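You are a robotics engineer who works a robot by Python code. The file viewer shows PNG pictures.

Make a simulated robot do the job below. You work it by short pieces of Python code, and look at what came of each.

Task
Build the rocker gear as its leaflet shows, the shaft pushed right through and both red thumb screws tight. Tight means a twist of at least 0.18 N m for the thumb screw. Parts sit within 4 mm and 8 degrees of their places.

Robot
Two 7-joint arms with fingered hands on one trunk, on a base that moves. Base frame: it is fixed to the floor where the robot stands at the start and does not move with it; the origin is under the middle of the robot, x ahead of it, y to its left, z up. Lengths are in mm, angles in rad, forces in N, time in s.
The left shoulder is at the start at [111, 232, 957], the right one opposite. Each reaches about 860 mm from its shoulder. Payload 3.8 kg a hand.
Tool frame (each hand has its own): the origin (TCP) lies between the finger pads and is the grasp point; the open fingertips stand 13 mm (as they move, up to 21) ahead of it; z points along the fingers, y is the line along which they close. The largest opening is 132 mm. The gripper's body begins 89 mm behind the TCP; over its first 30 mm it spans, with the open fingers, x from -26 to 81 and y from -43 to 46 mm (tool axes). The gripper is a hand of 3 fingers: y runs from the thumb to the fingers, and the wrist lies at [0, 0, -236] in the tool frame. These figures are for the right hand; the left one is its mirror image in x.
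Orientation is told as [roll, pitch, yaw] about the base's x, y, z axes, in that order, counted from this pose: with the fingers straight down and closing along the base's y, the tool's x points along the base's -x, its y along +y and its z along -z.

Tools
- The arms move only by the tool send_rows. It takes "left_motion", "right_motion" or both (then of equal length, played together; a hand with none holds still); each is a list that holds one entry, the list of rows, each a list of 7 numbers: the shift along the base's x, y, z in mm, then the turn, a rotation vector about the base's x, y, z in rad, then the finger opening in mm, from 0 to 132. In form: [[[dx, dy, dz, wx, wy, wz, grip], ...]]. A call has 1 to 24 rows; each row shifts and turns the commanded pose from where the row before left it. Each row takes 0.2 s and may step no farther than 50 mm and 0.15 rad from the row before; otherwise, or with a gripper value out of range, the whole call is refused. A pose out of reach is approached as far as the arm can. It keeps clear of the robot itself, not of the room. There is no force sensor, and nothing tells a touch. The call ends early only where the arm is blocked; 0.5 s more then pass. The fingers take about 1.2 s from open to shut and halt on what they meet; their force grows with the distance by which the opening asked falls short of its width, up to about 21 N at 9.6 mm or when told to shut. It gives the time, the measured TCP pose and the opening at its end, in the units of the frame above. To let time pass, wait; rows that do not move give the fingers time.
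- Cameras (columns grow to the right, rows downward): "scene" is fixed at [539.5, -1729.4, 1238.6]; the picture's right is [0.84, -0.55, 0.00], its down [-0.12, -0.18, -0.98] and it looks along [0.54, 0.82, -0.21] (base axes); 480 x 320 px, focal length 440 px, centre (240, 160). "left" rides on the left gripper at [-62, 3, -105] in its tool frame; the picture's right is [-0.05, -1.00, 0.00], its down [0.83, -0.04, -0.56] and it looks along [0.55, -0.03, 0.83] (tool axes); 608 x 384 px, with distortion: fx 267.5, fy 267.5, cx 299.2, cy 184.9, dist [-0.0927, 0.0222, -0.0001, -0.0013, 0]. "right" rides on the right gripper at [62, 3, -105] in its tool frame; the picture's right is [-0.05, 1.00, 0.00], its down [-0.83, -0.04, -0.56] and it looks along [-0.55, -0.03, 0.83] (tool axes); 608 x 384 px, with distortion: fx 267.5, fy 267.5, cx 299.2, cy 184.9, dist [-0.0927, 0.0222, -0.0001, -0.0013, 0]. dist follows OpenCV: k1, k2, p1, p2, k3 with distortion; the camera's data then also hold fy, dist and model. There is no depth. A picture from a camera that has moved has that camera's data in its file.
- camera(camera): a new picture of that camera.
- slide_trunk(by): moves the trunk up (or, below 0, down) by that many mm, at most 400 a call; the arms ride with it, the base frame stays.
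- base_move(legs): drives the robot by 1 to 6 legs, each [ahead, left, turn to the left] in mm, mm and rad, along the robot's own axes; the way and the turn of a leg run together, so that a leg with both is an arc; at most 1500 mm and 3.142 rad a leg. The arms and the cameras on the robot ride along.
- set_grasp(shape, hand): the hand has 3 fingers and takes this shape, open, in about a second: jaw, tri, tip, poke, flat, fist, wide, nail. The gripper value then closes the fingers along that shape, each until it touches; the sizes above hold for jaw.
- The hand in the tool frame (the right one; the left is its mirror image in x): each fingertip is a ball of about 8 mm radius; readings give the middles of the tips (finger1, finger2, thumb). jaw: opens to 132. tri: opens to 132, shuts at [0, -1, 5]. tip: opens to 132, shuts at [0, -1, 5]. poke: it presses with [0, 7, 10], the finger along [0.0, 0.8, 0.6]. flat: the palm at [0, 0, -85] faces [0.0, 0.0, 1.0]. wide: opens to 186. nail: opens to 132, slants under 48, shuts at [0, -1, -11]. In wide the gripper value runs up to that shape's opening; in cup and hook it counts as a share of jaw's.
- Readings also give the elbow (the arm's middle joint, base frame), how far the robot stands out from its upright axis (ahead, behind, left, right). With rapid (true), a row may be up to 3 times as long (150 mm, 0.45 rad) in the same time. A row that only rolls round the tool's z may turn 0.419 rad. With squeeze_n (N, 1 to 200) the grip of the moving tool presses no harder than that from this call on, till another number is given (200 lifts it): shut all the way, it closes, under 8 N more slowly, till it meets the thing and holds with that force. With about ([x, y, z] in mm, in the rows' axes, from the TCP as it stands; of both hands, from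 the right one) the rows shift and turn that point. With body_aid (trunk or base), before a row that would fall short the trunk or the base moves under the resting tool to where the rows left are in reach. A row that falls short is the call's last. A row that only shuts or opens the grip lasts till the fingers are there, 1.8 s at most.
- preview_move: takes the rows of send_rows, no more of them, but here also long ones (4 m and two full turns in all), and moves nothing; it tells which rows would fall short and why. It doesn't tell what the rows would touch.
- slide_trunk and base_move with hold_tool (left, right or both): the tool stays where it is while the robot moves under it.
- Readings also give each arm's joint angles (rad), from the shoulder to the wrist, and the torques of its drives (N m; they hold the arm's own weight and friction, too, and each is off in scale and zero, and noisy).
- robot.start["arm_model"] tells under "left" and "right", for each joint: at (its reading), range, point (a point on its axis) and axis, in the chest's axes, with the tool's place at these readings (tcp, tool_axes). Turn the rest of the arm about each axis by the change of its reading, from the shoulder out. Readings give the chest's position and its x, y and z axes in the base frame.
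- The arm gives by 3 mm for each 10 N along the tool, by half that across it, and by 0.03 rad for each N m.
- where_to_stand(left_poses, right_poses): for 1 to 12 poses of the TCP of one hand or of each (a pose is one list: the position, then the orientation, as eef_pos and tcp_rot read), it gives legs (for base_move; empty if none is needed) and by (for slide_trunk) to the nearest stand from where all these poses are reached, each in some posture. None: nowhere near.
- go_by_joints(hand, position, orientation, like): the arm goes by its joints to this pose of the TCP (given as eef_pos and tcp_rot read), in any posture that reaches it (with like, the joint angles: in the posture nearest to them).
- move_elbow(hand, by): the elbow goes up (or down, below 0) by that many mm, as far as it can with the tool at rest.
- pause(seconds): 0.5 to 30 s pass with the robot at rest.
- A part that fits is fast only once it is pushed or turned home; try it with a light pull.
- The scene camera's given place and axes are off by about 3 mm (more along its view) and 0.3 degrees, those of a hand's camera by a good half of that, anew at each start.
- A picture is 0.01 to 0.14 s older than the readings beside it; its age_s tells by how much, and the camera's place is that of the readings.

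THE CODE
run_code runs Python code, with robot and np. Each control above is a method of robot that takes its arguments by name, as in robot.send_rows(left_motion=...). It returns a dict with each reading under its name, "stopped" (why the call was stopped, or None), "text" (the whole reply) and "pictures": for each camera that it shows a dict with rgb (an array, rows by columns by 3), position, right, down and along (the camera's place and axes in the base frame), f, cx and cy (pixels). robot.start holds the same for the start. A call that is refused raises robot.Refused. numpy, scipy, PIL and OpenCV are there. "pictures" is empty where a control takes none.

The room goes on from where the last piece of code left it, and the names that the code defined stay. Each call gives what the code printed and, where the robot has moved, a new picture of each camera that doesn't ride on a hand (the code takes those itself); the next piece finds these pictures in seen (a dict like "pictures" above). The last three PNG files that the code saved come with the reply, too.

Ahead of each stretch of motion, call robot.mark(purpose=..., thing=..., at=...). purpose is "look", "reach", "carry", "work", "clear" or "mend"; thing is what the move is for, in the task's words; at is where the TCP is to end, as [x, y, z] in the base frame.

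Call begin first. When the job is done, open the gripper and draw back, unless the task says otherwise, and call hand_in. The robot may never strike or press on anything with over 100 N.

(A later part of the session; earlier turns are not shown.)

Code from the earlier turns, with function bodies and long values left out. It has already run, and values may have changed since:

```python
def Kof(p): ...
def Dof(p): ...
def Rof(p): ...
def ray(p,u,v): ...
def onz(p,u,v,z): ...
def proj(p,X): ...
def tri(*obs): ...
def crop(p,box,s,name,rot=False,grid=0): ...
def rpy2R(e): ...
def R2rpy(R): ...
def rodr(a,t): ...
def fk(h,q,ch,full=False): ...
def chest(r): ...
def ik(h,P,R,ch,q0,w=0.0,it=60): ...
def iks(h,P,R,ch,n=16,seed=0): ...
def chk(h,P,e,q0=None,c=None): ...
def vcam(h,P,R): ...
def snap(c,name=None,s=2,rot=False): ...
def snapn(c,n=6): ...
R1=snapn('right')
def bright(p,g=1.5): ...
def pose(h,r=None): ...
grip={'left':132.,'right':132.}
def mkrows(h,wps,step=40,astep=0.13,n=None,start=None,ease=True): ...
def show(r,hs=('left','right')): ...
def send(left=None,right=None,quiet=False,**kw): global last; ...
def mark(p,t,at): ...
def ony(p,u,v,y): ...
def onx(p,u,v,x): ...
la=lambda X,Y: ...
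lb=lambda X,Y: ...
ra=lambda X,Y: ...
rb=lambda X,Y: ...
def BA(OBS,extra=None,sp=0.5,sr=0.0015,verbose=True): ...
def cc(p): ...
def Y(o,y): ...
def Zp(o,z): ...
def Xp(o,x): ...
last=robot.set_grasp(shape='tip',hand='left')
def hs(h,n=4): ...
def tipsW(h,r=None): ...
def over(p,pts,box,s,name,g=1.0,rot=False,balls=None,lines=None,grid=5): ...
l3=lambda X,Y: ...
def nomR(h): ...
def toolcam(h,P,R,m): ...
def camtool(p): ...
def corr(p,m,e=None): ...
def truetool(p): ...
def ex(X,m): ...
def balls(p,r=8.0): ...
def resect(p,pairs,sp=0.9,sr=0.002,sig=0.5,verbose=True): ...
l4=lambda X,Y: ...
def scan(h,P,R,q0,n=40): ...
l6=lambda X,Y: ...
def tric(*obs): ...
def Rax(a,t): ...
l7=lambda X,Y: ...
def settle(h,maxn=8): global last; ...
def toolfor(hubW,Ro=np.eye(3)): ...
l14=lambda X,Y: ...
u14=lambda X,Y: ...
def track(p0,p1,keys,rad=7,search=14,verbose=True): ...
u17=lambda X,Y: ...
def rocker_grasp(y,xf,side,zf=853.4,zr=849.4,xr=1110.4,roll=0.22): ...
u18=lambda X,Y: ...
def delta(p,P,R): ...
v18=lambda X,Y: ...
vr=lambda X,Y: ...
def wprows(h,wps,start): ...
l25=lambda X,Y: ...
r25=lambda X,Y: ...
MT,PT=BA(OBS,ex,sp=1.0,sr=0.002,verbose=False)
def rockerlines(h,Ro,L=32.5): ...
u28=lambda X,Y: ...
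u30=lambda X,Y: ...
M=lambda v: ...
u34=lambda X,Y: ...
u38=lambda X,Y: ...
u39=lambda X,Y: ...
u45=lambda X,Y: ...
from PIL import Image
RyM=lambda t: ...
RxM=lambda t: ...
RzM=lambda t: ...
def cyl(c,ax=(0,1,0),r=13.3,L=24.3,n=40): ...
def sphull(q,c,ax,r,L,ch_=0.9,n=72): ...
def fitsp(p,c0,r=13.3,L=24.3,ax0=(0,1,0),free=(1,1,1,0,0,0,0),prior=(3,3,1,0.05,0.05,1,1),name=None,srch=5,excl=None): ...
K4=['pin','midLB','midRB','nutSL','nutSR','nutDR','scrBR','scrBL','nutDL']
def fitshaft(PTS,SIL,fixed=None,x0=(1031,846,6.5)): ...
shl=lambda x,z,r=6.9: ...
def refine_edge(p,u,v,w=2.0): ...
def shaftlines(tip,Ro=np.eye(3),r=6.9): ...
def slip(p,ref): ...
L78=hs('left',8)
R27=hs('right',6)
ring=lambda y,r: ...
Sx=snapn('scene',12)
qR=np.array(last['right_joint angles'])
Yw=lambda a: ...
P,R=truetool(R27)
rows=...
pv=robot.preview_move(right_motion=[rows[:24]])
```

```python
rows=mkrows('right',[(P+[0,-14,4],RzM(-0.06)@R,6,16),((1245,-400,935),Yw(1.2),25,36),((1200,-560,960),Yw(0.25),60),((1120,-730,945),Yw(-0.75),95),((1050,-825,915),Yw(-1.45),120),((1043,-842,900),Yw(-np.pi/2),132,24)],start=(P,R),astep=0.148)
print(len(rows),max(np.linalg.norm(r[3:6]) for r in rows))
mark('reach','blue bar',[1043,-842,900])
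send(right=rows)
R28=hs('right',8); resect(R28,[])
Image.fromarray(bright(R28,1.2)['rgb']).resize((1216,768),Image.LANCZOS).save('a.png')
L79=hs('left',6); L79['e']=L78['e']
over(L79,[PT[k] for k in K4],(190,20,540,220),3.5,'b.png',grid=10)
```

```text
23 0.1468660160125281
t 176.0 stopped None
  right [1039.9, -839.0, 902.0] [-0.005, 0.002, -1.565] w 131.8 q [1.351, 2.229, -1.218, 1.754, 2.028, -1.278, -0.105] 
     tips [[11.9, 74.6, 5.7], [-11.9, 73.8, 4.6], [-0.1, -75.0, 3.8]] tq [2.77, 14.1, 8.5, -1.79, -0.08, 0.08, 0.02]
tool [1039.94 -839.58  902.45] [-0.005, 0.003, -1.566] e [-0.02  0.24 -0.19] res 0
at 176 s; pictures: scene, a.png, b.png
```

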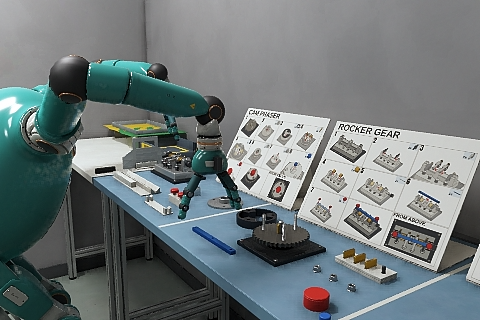

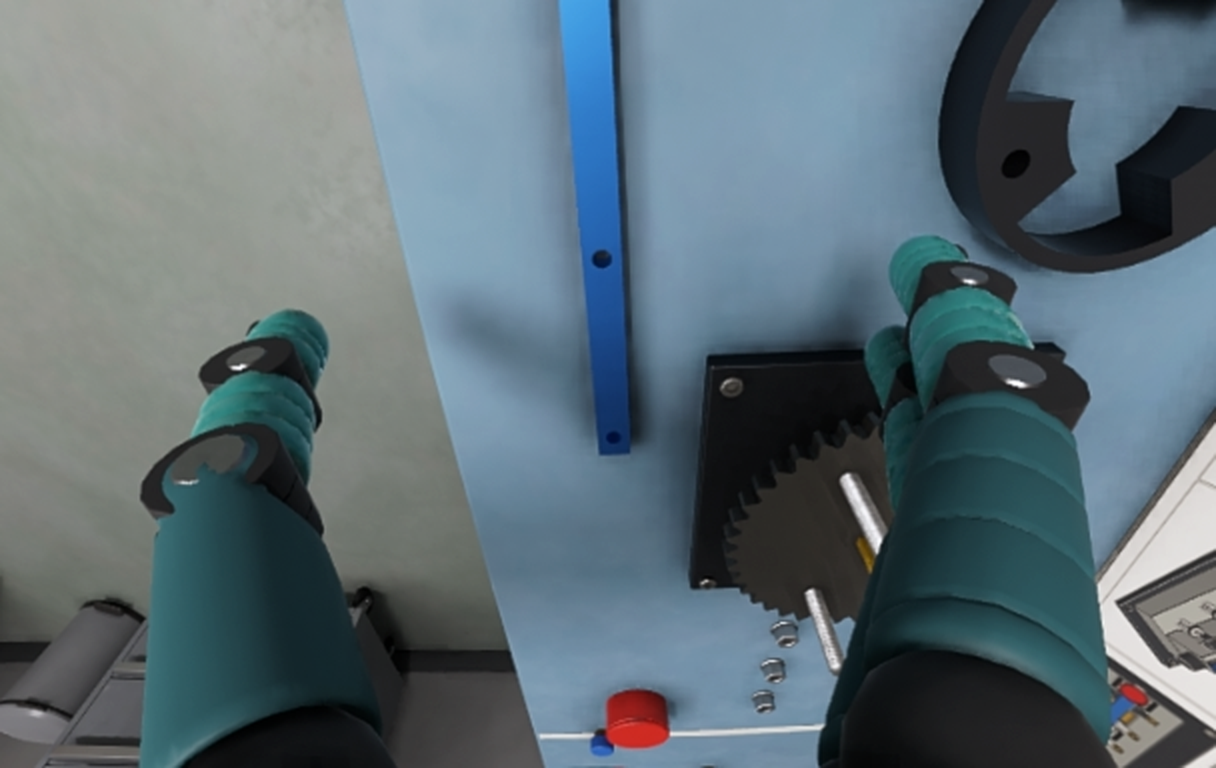

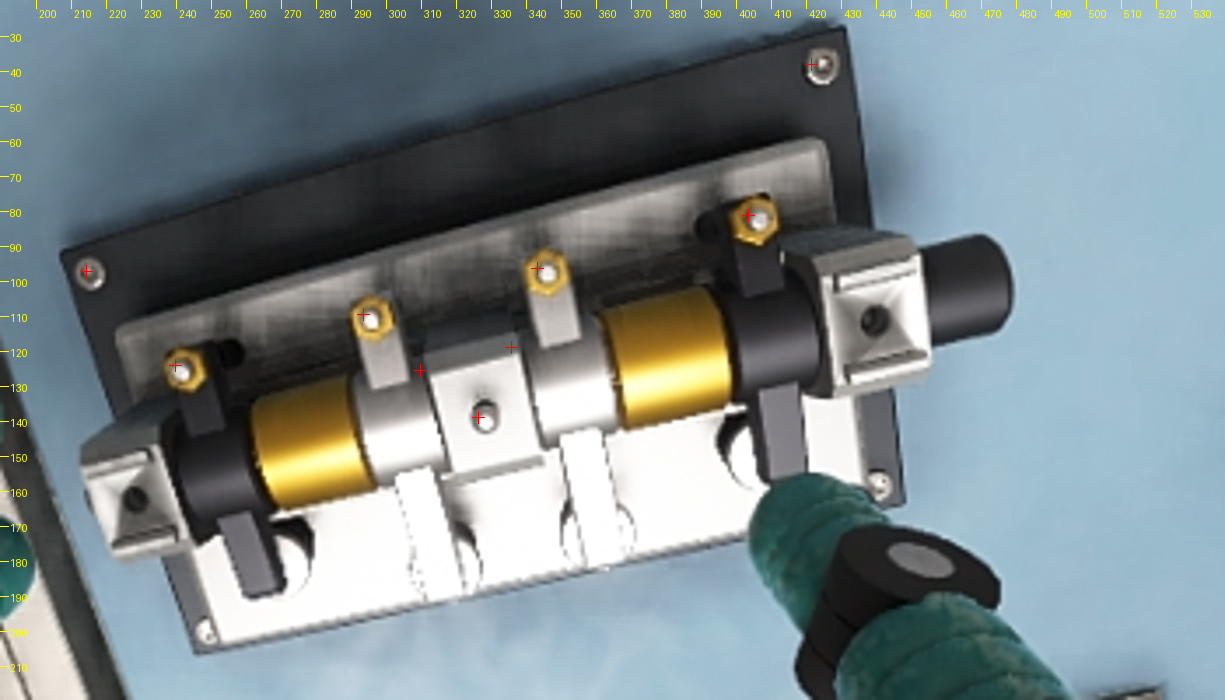

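```python
over(R28,None,(275,110,335,235),8,'a.png',g=1.5,grid=10)
def blueedges(p,vs,u0,w=30):
    im=p['rgb'].astype(float); m=(im[...,2]-im[...,0])/(im[...,2]+im[...,0]+10); out=[]
    for v in vs:
        r=m[v-1:v+2].mean(0); uc=int(u0(v)); hi=np.median(r[uc-3:uc+4]); res=[]
        for sgn in (-1,1):
            lo=np.median([r[uc+sgn*k] for k in range(w-6,w)]); th=(hi+lo)/2; k=uc
            while r[k+sgn]>th and abs(k-uc)<w: k+=sgn
            res.append(k+.5+sgn*(r[k]-th)/(r[k]-r[k+sgn]))
        out.append((v+.5,*res))
    return np.array(out)
def darkc(p,u,v,r):
    im=p['rgb'].astype(float)[...,2]; y,x=np.mgrid[int(v-r):int(v+r+1),int(u-r):int(u+r+1)]; a=im[y,x]; ring_=np.hypot(x+.5-u,y+.5-v); bg=np.median(a[(ring_>r-1.5)&(ring_<=r)]); w=np.clip((bg-a)/bg-0.12,0,0.2)*(ring_<=r); return (w*(x+.5)).sum()/w.sum(),(w*(y+.5)).sum()/w.sum()
h1=darkc(R28,300.8,129.5,8); h2=darkc(R28,306.7,218.9,6); print(h1,h2)
for z in (826,828,830,832):
    a,b=Zp((R28,*h1),z),Zp((R28,*h2),z); print(z,a,b,np.linalg.norm(a-b))
E=blueedges(R28,[5,40,80,110,150,190,205],lambda v:292.5+v*0.065,22)
for v,ul,ur in E: a,b=Zp((R28,ul,v),829),Zp((R28,ur,v),829); print(v,round(ul,1),round(ur,1),a,b,(b-a)[0].round(2),((a+b)/2)[0].round(2))
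```

```text
(np.float64(300.94850325880066), np.float64(129.56640647530426)) (np.float64(306.867898291617), np.float64(218.88657131505764))
826 [1039.74 -850.96  826.  ] [1041.5  -935.41  826.  ] 84.46880488414003
828 [1039.78 -850.16  828.  ] [1041.52 -933.68  828.  ] 83.53917582068304
830 [1039.82 -849.36  830.  ] [1041.54 -931.95  830.  ] 82.60954675722593
832 [1039.86 -848.55  832.  ] [1041.57 -930.21  832.  ] 81.67991769376894
5.5 279.8 306.9 [1031.05 -773.35  829.  ] [1046.48 -774.06  829.  ] 15.43 1038.76
40.5 283.0 308.2 [1031.48 -791.93  829.  ] [1046.62 -792.6   829.  ] 15.14 1039.05
80.5 286.6 310.0 [1031.97 -815.64  829.  ] [1047.09 -816.29  829.  ] 15.12 1039.53
110.5 289.1 311.1 [1032.32 -835.59  829.  ] [1047.31 -836.21  829.  ] 14.98 1039.81
150.5 293.0 312.7 [1033.19 -865.97  829.  ] [1047.82 -866.55  829.  ] 14.64 1040.51
190.5 296.5 314.7 [1033.98 -902.11  829.  ] [1048.77 -902.69  829.  ] 14.79 1041.38
205.5 297.8 315.2 [1034.28 -917.61  829.  ] [1049.03 -918.19  829.  ] 14.75 1041.66
at 176 s; pictures: a.png
```

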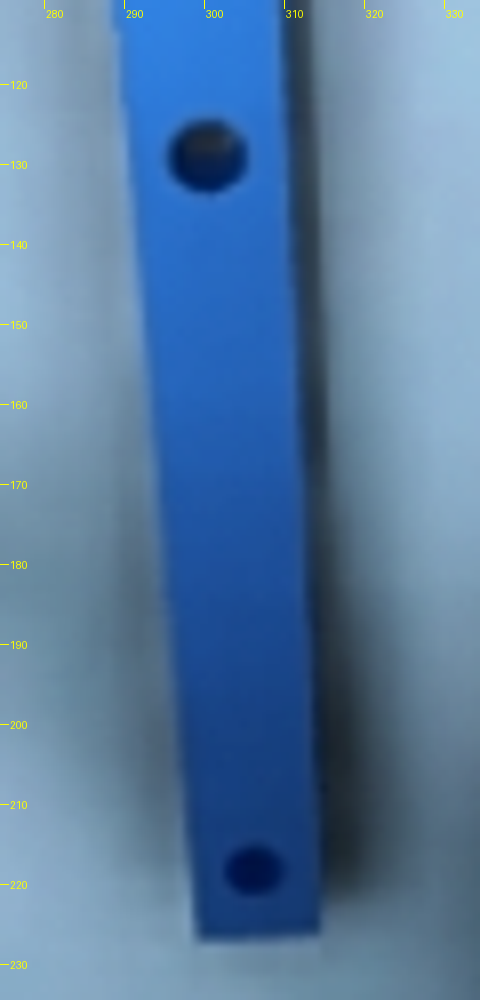

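```python
print('plate corner',Zp((R28,353.5,184),828),Zp((R28,353.5,177),820))
mark('reach','blue bar',[1040,-849,818])
last=robot.set_grasp(shape='nail',hand='right'); print(last['right_width'],last['right_fingertips'],last['right_eef_pos']); grip['right']=132
Rb=Yw(-np.pi/2+0.0205); P,R=truetool(R28)
send(right=mkrows('right',[((1040,-847,872),Rb,48,10),((1039.8,-849,845),Rb,27,12)],start=(P,R)))
R29=hs('right',8); resect(R29,[])
over(R29,[(1039.8,-849.1,830.7),(1041.55,-931.3,830.7)],(130,60,480,320),3.4,'a.png',g=1.3,grid=10,balls=balls(R29))
Sy=snapn('scene',10); crop(Sy,(180,195,250,262),14,'b.png',grid=5)
```

```text
plate corner [1080.23 -898.24  828.  ] [1081.4  -896.62  820.  ]
132.2 [[12.8, 74.4, 6.6], [-11.9, 73.8, 4.6], [-0.1, -75.0, 3.8]] [1040.5, -837.4, 901.8]
t 178.7 stopped None
  right [1041.2, -847.4, 842.2] [0.001, -0.001, -1.546] w 41.5 q [1.293, 2.166, -1.321, 1.749, 1.998, -1.105, -0.134] 
     tips [[11.6, 22.8, -11.0], [-12.3, 22.2, -9.9], [0.9, -28.1, -12.3]] tq [2.89, 14.44, 7.77, -1.56, -0.05, 0.05, 0.02]
tool [1041.65 -848.12  842.81] [0.002, -0.003, -1.547] e [-0.19  0.3  -0.25] res 0
at 179 s; pictures: scene, a.png, b.png
```

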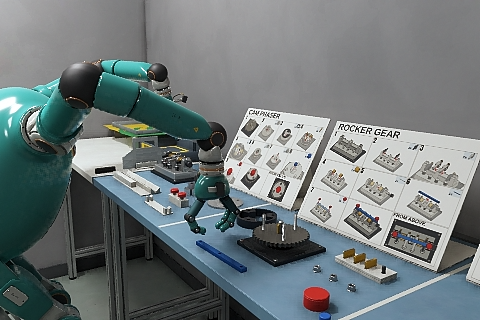

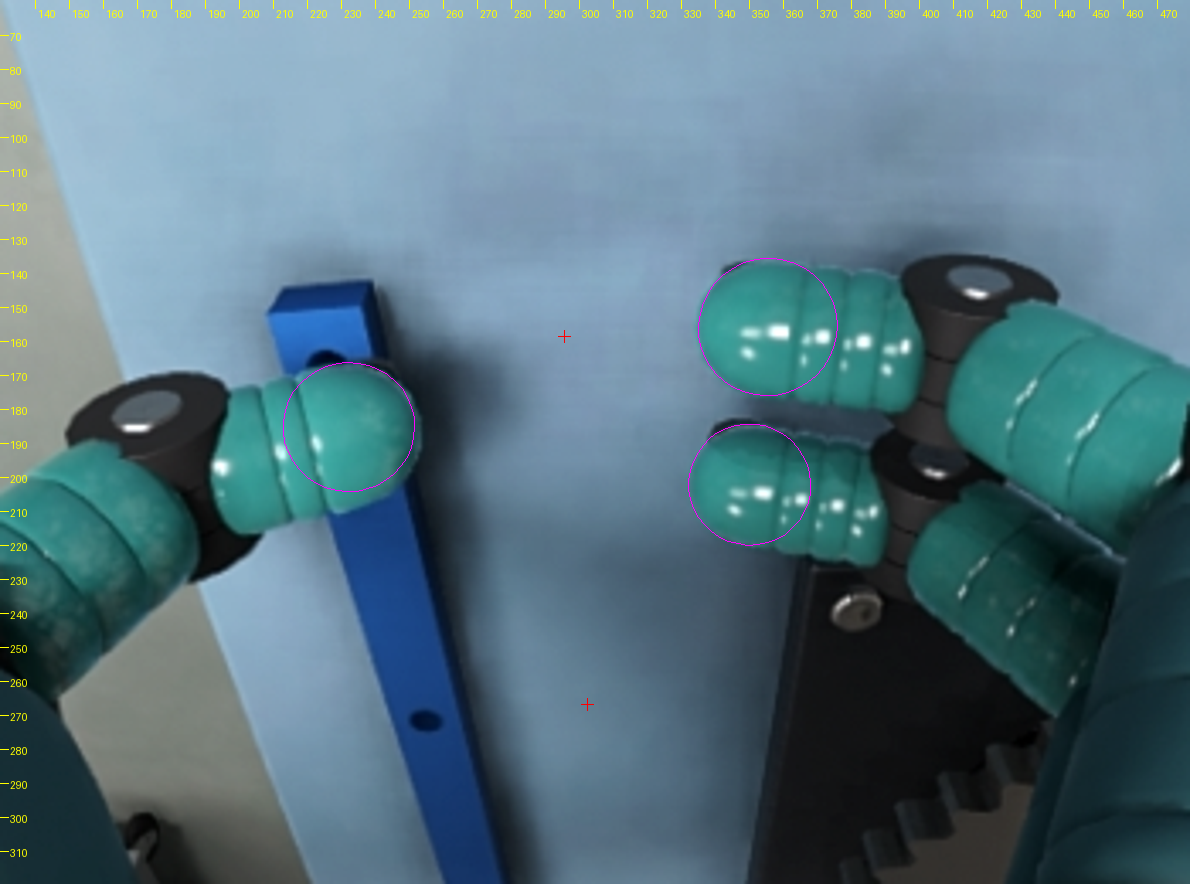

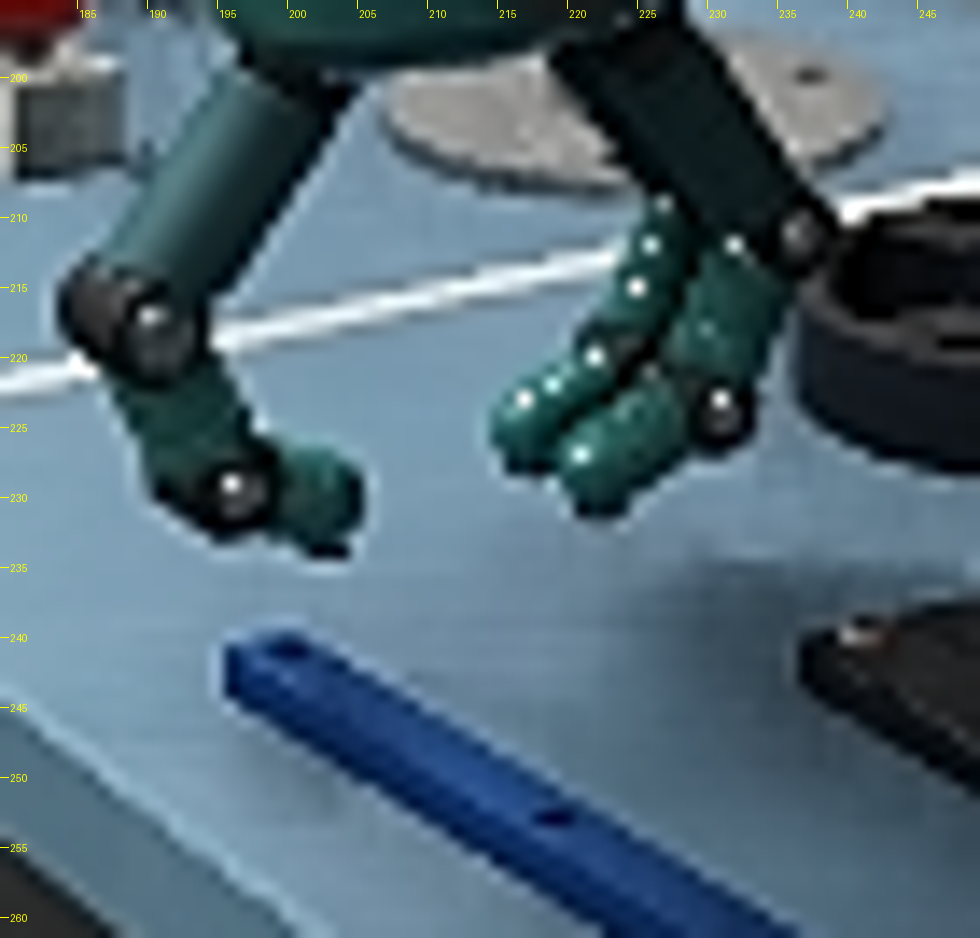

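```python
R30=hs('right',8); resect(R30,[])
print('moved between pictures',np.abs(R30['rgb'].astype(float)-R29['rgb']).mean())
hc=darkc(R30,255.3,272,7); print(hc,Zp((R30,*hc),830.7))
print('end corners',Zp((R30,208.8,151.5),830.7),Zp((R30,236.7,150),830.7),'bottom',Zp((R30,213,144.5),820.3),Zp((R30,239.7,142.3),820.3))
print('edge',Zp((R30,130+255/3.4,60+750/3.4),820.3),Zp((R30,130+305/3.4,60+870/3.4),820.3))
Image.fromarray(bright(R30,1.2)['rgb']).resize((1216,768),Image.LANCZOS).save('a.png')
over(R30,None,(195,130,275,215),11,'b.png',g=1.5,grid=10)
print(last['text'][:900])
```

```text
tool [1041.65 -848.12  842.81] [0.002, -0.003, -1.547] e [-0.19  0.3  -0.25] res 0
moved between pictures 2.1362090529057016
(np.float64(255.28371249587866), np.float64(272.08003626772177)) [1008.93 -935.99  830.7 ]
end corners [ 997.03 -843.69  830.7 ] [1011.02 -843.33  830.7 ] bottom [ 996.05 -844.82  820.3 ] [1010.42 -844.04  820.3 ]
edge [ 965.  -959.7  820.3] [  965.89 -1011.3    820.3 ]
time: 178.7
left_eef_pos: [1251.2, -190.6, 986.1]
left_tcp_rot: [0.118, -0.254, -0.338]
left_width: 97.7
left_shape: tip
left_fingertips: [[-11.9, 57.0, 4.3], [11.9, 56.7, 5.3], [0.5, -59.1, 3.0]]
left_joint angles: [2.384, 0.895, -1.55, 1.625, -1.429, 1.449, -0.677]
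left_joint torques: [20.98, 4.25, 4.73, -1.46, -0.29, -0.05, 0.1]
left_elbow: [1051.9, 72.4, 1215.3]
right_eef_pos: [1041.2, -847.4, 842.2]
right_tcp_rot: [0.001, -0.001, -1.546]
right_width: 41.5
right_shape: nail
right_fingertips: [[11.6, 22.8, -11.0], [-12.3, 22.2, -9.9], [0.9, -28.1, -12.3]]
right_joint angles: [1.293, 2.166, -1.321, 1.749, 1.998, -1.105, -0.134]
right_joint torques: [2.89, 14.44, 7.77, -1.56, -0.05, 0.05, 0.02]
right_elbow: [773.3, -789.2, 1199.0]
right joints allow a turn about the tool's z of: [3.142, -2.793]
trunk travel left (down, up): [-377.0, 105.0]
robot x, y, heading: [684.0, -257.9, 0.01]
stan
at 179 s; pictures: a.png, b.png
```

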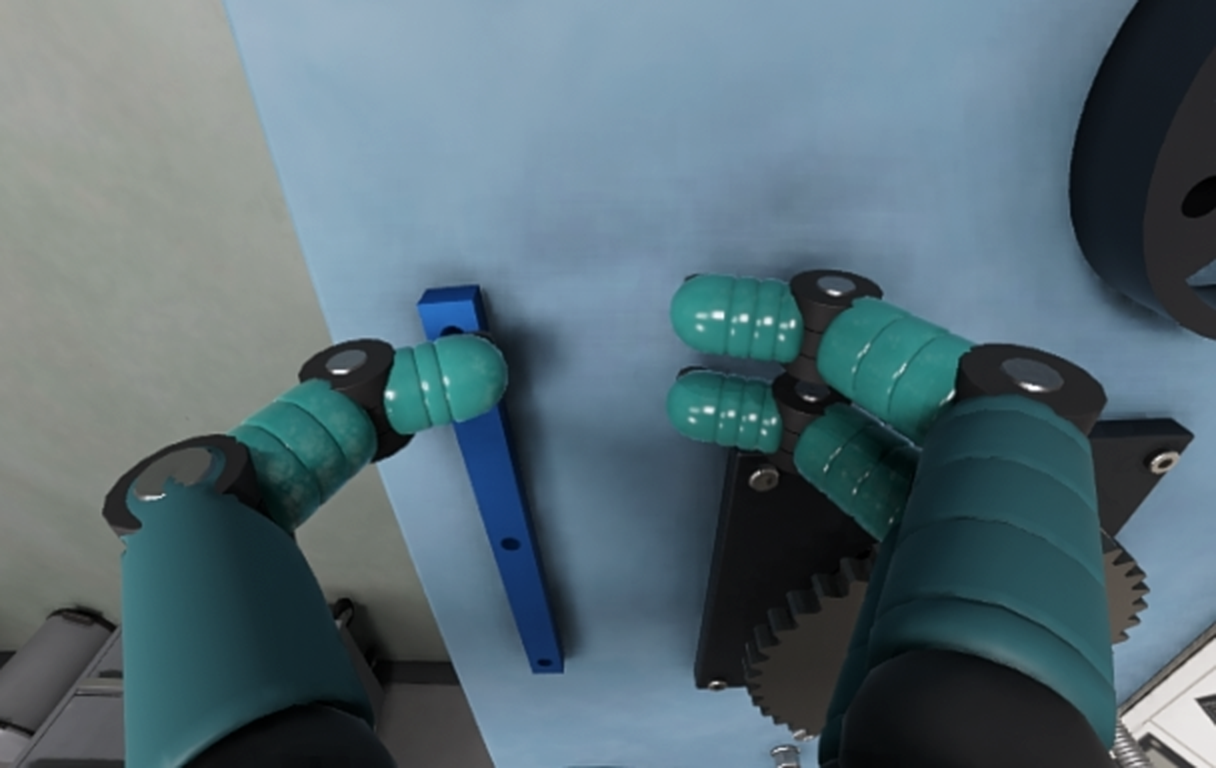

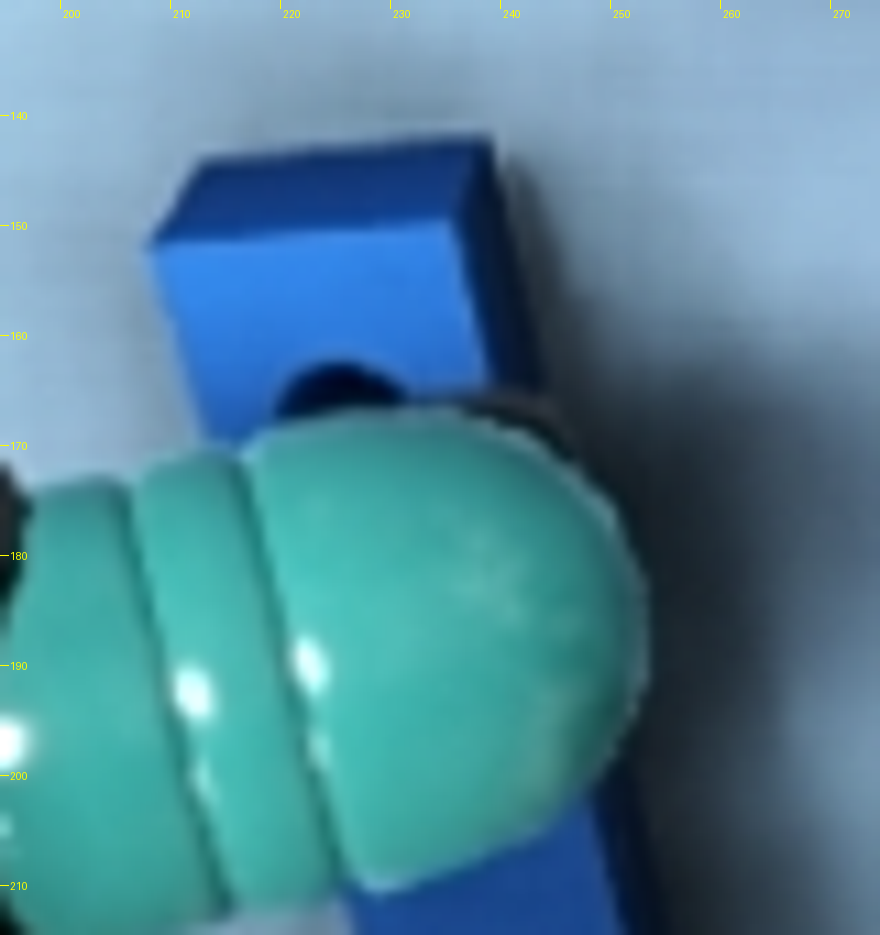

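```python
hf=darkc(R30,272.3,331.2,4.5); print(hf)
for z in (826,828,830,832):
    a,b,c_=Zp((R30,225.6,167.3),z),Zp((R30,*hc),z),Zp((R30,*hf),z); print(z,a,b,c_,np.linalg.norm(a-b).round(1),np.linalg.norm(c_-b).round(1))
print('tri plate screw',tric((R28,365.5,193),(R30,381.5,239.5)),'ring hole',tric((R28,508,81.5),(R30,600,98.5)))
print('wheel left',Zp((R30,372,330),850),Zp((R30,381,305),850),Zp((R30,402,290),850),'plate edge',Zp((R30,355,280),828))
over(R30,None,(240,250,300,345),10,'b.png',g=1.6,grid=10)
```

```text
(np.float64(272.3713878209103), np.float64(331.28258712637967))
826 [1002.24 -855.58  826.  ] [1007.56 -942.02  826.  ] [ 1012.34 -1027.58   826.  ] 86.6 85.7
828 [1002.91 -854.43  828.  ] [1008.14 -939.46  828.  ] [ 1012.85 -1023.61   828.  ] 85.2 84.3
830 [1003.58 -853.28  830.  ] [1008.73 -936.89  830.  ] [ 1013.35 -1019.64   830.  ] 83.8 82.9
832 [1004.25 -852.14  832.  ] [1009.31 -934.33  832.  ] [ 1013.86 -1015.67   832.  ] 82.3 81.5
tri plate screw (array([1089.15, -902.57,  834.85]), [0.2, 0.2]) ring hole (array([1169.77, -816.05,  842.37]), [0.1, 0.1])
wheel left [1091.37 -981.15  850.  ] [1092.61 -948.12  850.  ] [1103.3  -932.14  850.  ] plate edge [1079.17 -950.54  828.  ]
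at 179 s; pictures: b.png
```

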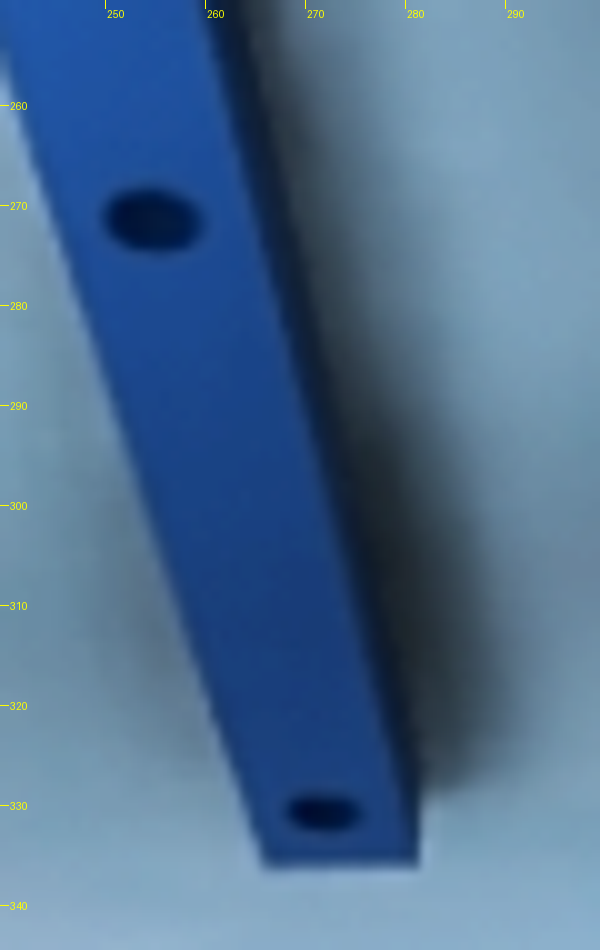

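```python
def toolpt(p,u,v,tx):
    P,R=truetool(p); o,d=ray(cc(p),u,v); o=R.T@(o-P); d=R.T@d; return (o+d*(tx-o[0])/d[0]).round(1)
print('k1 cap',toolpt(R30,418,143.5,21),'k1 outer',toolpt(R30,441,148,21),'k2 cap',toolpt(R30,515,187,23),'k2 outer',toolpt(R30,552,200,23),'k2 low',toolpt(R30,510,172,23))
print('thumb k1',toolpt(R30,173.5,180.5,10),toolpt(R30,150,188,10),'k2',toolpt(R30,85,237,12))
print('wheel tooth',tric((R28,362.5,270),(R30,372,328)))
over(R28,None,(345,190,445,310),8,'a.png',g=2.2,grid=10); over(R30,None,(345,260,445,380),8,'b.png',g=2.2,grid=10)
```

```text
k1 cap [ 21.   42.5 -20.8] k1 outer [ 21.   49.  -24.8] k2 cap [ 23.   56.3 -51.8] k2 outer [ 23.   61.8 -57.7] k2 low [ 23.   59.8 -44.6]
thumb k1 [ 10.  -47.8 -20.9] [ 10.  -55.2 -25.5] k2 [ 12.  -61.4 -53. ]
wheel tooth (array([1090.95, -978.5 ,  849.85]), [0.1, 0.1])
at 179 s; pictures: a.png, b.png
```

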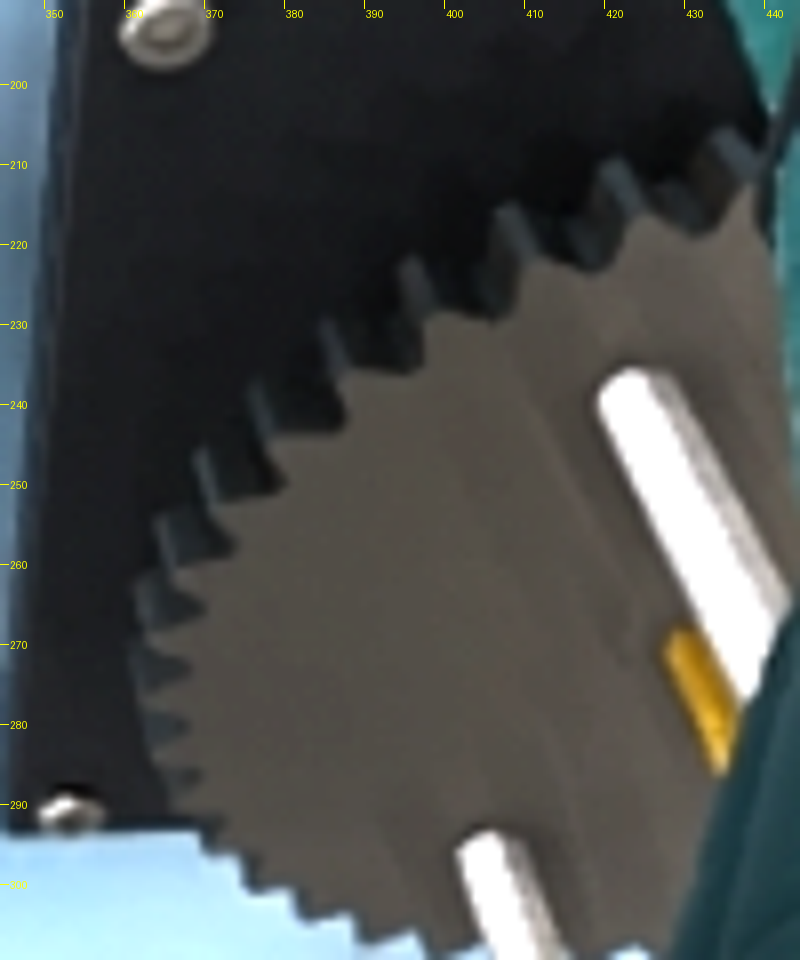

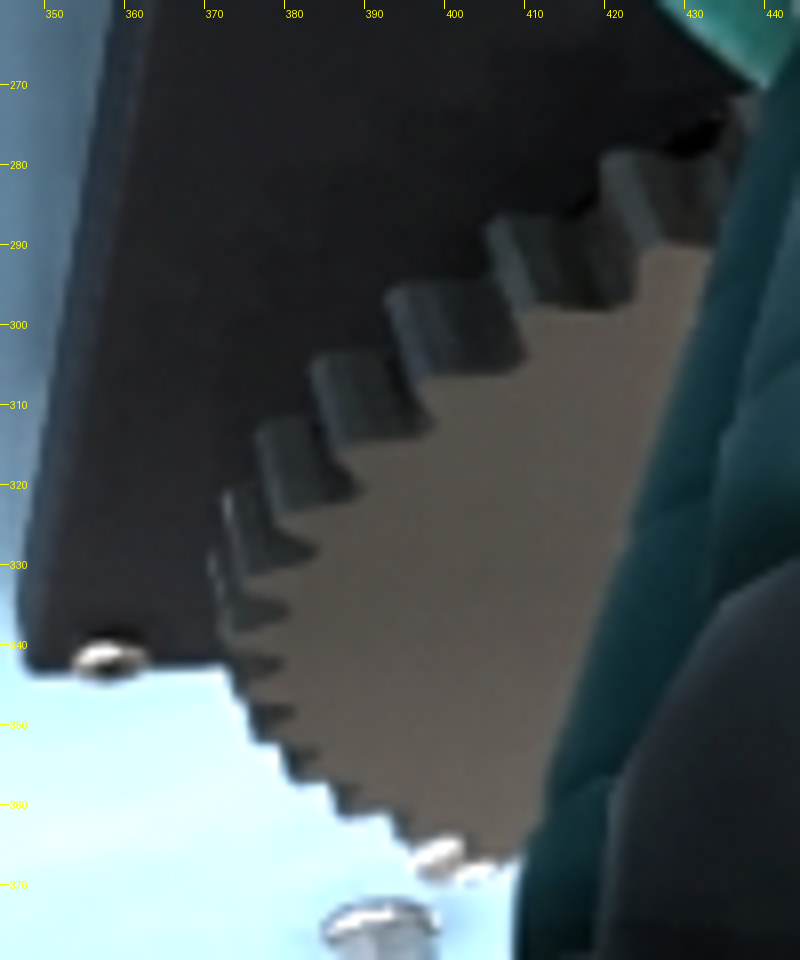

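```python
Rb=Yw(-np.pi/2+0.0586); P,R=truetool(R30)
mark('reach','blue bar',[1011,-935,820])
send(right=mkrows('right',[((1014,-928,843),Rb,27,30),((1011.2,-935.2,835),Rb,27,12),((1011.2,-935.2,826),Rb,27,8)],start=(P,R)))
R31=hs('right',8); resect(R31,[])
bc=np.array([1009.1,-935.2,831.3]); bd=np.array([-np.sin(0.0586),np.cos(0.0586),0])
def barlines(c,d,w=14.6,L=183,t=9):
    n=np.array([d[1],-d[0],0]); n/=np.linalg.norm(n); up=np.cross(n,d)
    top=[c+d*a*L/2+n*b*w/2 for a,b in ((0.6,1),(0.3,1),(0,1),(-0.5,1),(-1,1),(-1,-1),(-.5,-1),(0,-1),(0.3,-1),(0.6,-1))]
    return [np.array(top)]
over(R31,[bc,bc-82.2*bd],(180,60,430,320),4,'a.png',g=1.4,grid=10,balls=balls(R31),lines=barlines(bc,bd))
Sy=snapn('scene',10); crop(Sy,(195,215,255,275),16,'b.png',grid=5)
```

```text
t 180.4 stopped None
  right [1011.1, -933.7, 826.4] [0.002, -0.001, -1.516] w 28.2 q [1.269, 2.136, -1.477, 1.471, 2.155, -1.068, -0.506] 
     tips [[11.4, 22.0, -11.1], [-12.3, 22.2, -9.9], [0.7, -21.9, -12.3]] tq [2.08, 15.8, 7.03, -2.19, -0.11, 0.09, 0.01]
tool [1010.41 -934.02  827.9 ] [0.001, 0.001, -1.518] e [ 0.29  0.13 -0.62] res 0
at 180 s; pictures: scene, a.png, b.png
```

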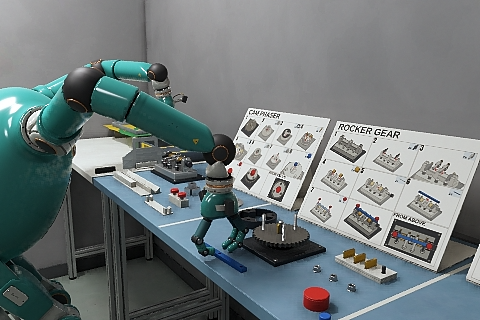

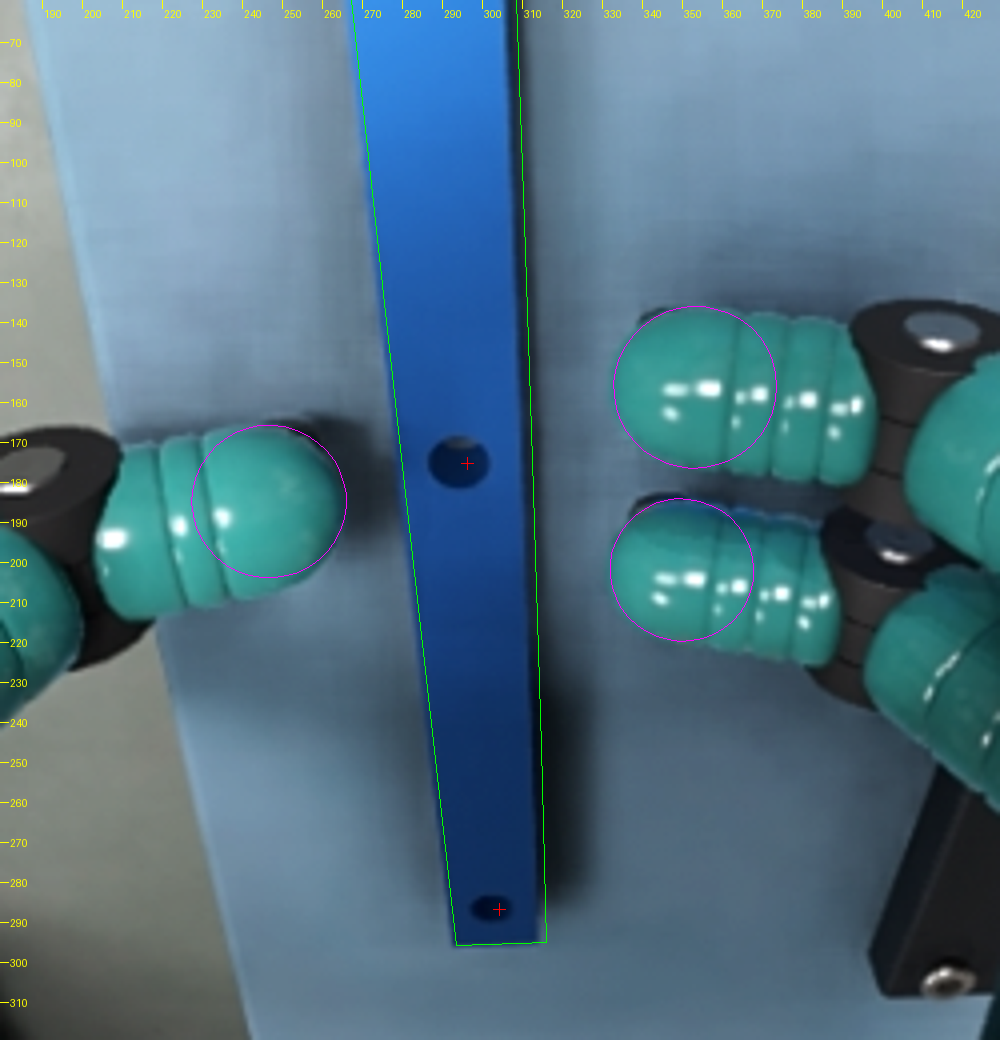

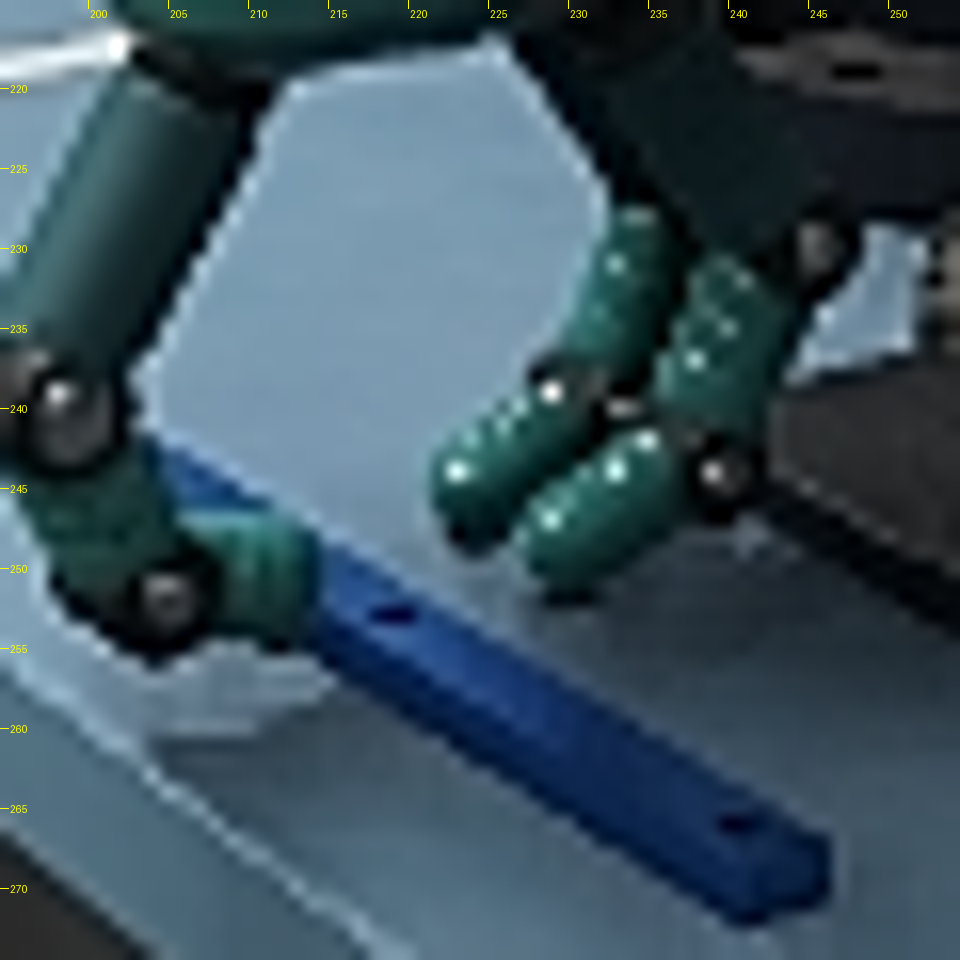

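```python
over(R31,None,(322,125,392,225),10,'a.png',g=1.8,grid=10); over(R31,None,(225,150,295,215),12,'b.png',g=1.8,grid=10)
for tx in (16,17,18): print(tx,toolpt(R31,339.5,138.5,tx),toolpt(R31,337.5,186.5,tx-24),toolpt(R31,259,166,tx-12))
hc=darkc(R31,294.3,175,11); hf=darkc(R31,302.5,286.7,8); print(hc,hf)
for z in (829,830,831,832,833):
    b,c_=Zp((R31,*hc),z),Zp((R31,*hf),z); print(z,b,c_,np.linalg.norm(c_-b).round(1))
E=blueedges(R31,[20,70,120,150,220,260],lambda v:282+v*0.073,30)
for v,ul,ur in E: a,b=Zp((R31,ul,v),831.3),Zp((R31,ur,v),831.3); print(v,round(ul,1),round(ur,1),(b-a)[0].round(2),((a+b)/2).round(2))
```

```text
16 [16.  17.2 -3.2] [-8.  17.1 -3.1] [  4.  -17.9  -2.1]
17 [17.  16.9 -5.4] [-7.  16.9 -4.5] [  5.  -17.5  -3.8]
18 [18.  16.6 -7.6] [-6.  16.7 -6. ] [  6.  -17.2  -5.6]
(np.float64(294.50243049380526), np.float64(175.7032129942498)) (np.float64(302.81488539374095), np.float64(287.19032154168235))
829 [1008.01 -936.57  829.  ] [ 1012.71 -1020.36   829.  ] 83.9
830 [1008.03 -935.95  830.  ] [ 1012.68 -1018.93   830.  ] 83.1
831 [1008.06 -935.33  831.  ] [ 1012.66 -1017.51   831.  ] 82.3
832 [1008.08 -934.71  832.  ] [ 1012.64 -1016.09   832.  ] 81.5
833 [1008.1 -934.1  833. ] [ 1012.61 -1014.66   833.  ] 80.7
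20.5 262.2 306.4 14.69 [1005.1  -874.36  831.3 ]
70.5 267.6 308.0 14.59 [1005.97 -890.47  831.3 ]
120.5 273.2 309.6 14.45 [1007.02 -909.42  831.3 ]
150.5 276.5 310.8 14.47 [1007.79 -922.63  831.3 ]
220.5 284.4 313.0 14.39 [1010.   -961.64  831.3 ]
260.5 289.0 314.9 14.7 [1011.88 -991.86  831.3 ]
at 180 s; pictures: a.png, b.png
```

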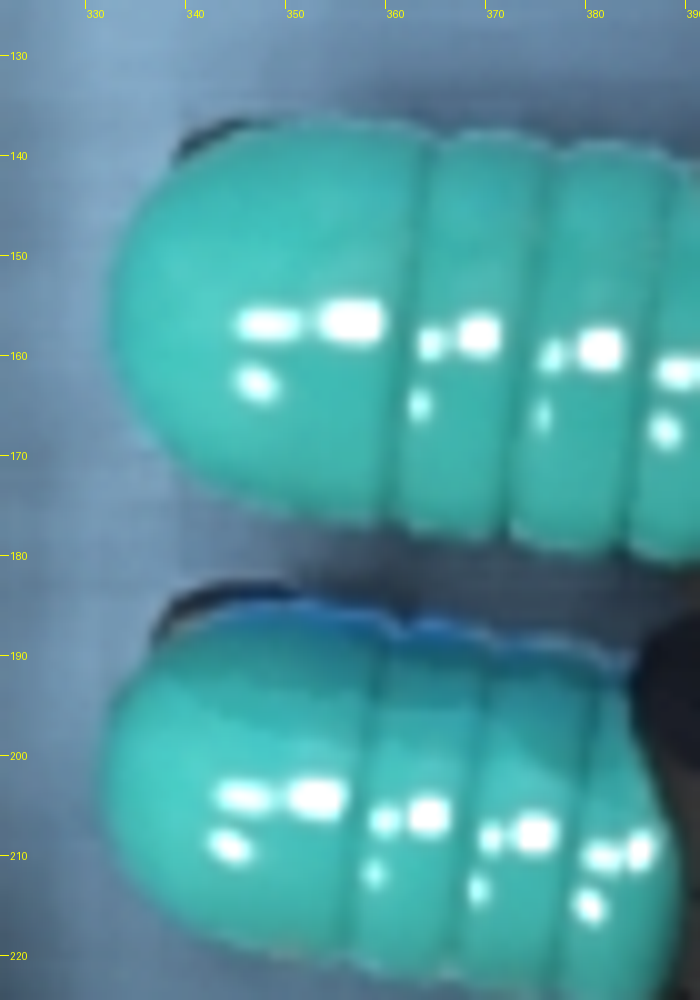

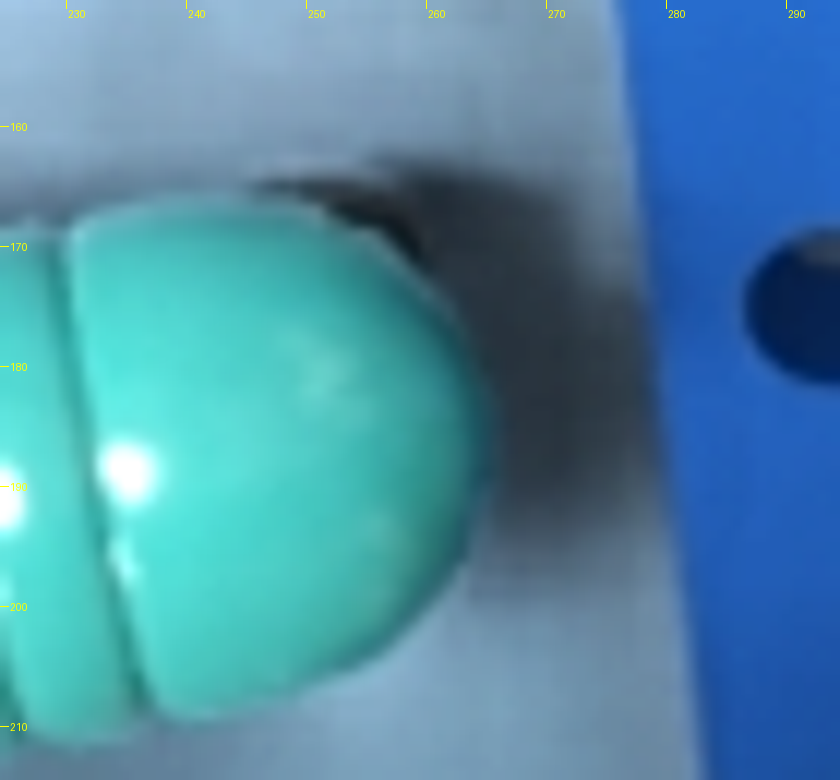

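```python
send(right=[[-1.8,-1.0,-5,0,-0.015,0,27],[0,0,-3,0,0,0,27],[0,0,-1.7,0,0,0,27]])
R32=hs('right',4); P,R=resect(R32,[])
hc=darkc(R32,297,187,12); hf=darkc(R32,305,298,9); print(hc,hf)
send(right=[[0,0,0,0,0,0,0]],squeeze_n=8); settle('right')
R33=hs('right',8); resect(R33,[])
over(R32,None,(180,60,430,320),4,'b.png',g=1.4,grid=10,balls=balls(R32))
over(R33,None,(180,60,430,320),4,'a.png',g=1.4,grid=10,balls=balls(R33))
Sy=snapn('scene',10); crop(Sy,(195,220,255,275),16,'c.png',grid=5)
```

```text
t 181.1 stopped None
  right [1010.4, -935.8, 816.8] [0.016, -0.002, -1.519] w 28.2 q [1.264, 2.131, -1.503, 1.473, 2.176, -1.026, -0.524] 
     tips [[11.4, 22.0, -11.1], [-12.0, 21.7, -11.2], [0.7, -21.9, -12.3]] tq [1.5, 14.76, 5.55, -1.84, -0.02, 0.14, 0.03]
tool [1010.53 -936.47  817.99] [0.016, 0.001, -1.518] e [-0.05  0.28 -0.49] res 0
(np.float64(297.39612125261976), np.float64(185.94541303445416)) (np.float64(305.24191471447676), np.float64(300.2021940468526))
t 181.8 stopped None
  right [1007.7, -933.9, 816.5] [0.014, -0.002, -1.517] w 16.4 q [1.264, 2.131, -1.504, 1.475, 2.175, -1.026, -0.524] 
     tips [[11.9, 14.7, -11.0], [-12.1, 13.5, -12.1], [-0.2, -16.8, -11.9]] tq [2.06, 14.72, 6.27, -2.09, 0.03, 0.02, 0.0]
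    182.4 11.4 [[11.8, 11.3, -12.3], [-11.8, 11.2, -12.0], [0.5, -16.1, -12.9]]
    182.9 9.8 [[12.0, 11.9, -10.7], [-11.7, 11.4, -10.8], [0.5, -16.1, -12.9]]
    183.4 9.8 [[12.0, 11.9, -10.7], [-11.7, 11.4, -10.8], [0.5, -16.1, -12.9]]
tool [1009.94 -935.56  817.63] [0.015, 0.002, -1.518] e [-0.14  0.85 -0.43] res 0
at 183 s; pictures: scene, b.png, a.png, c.png
```

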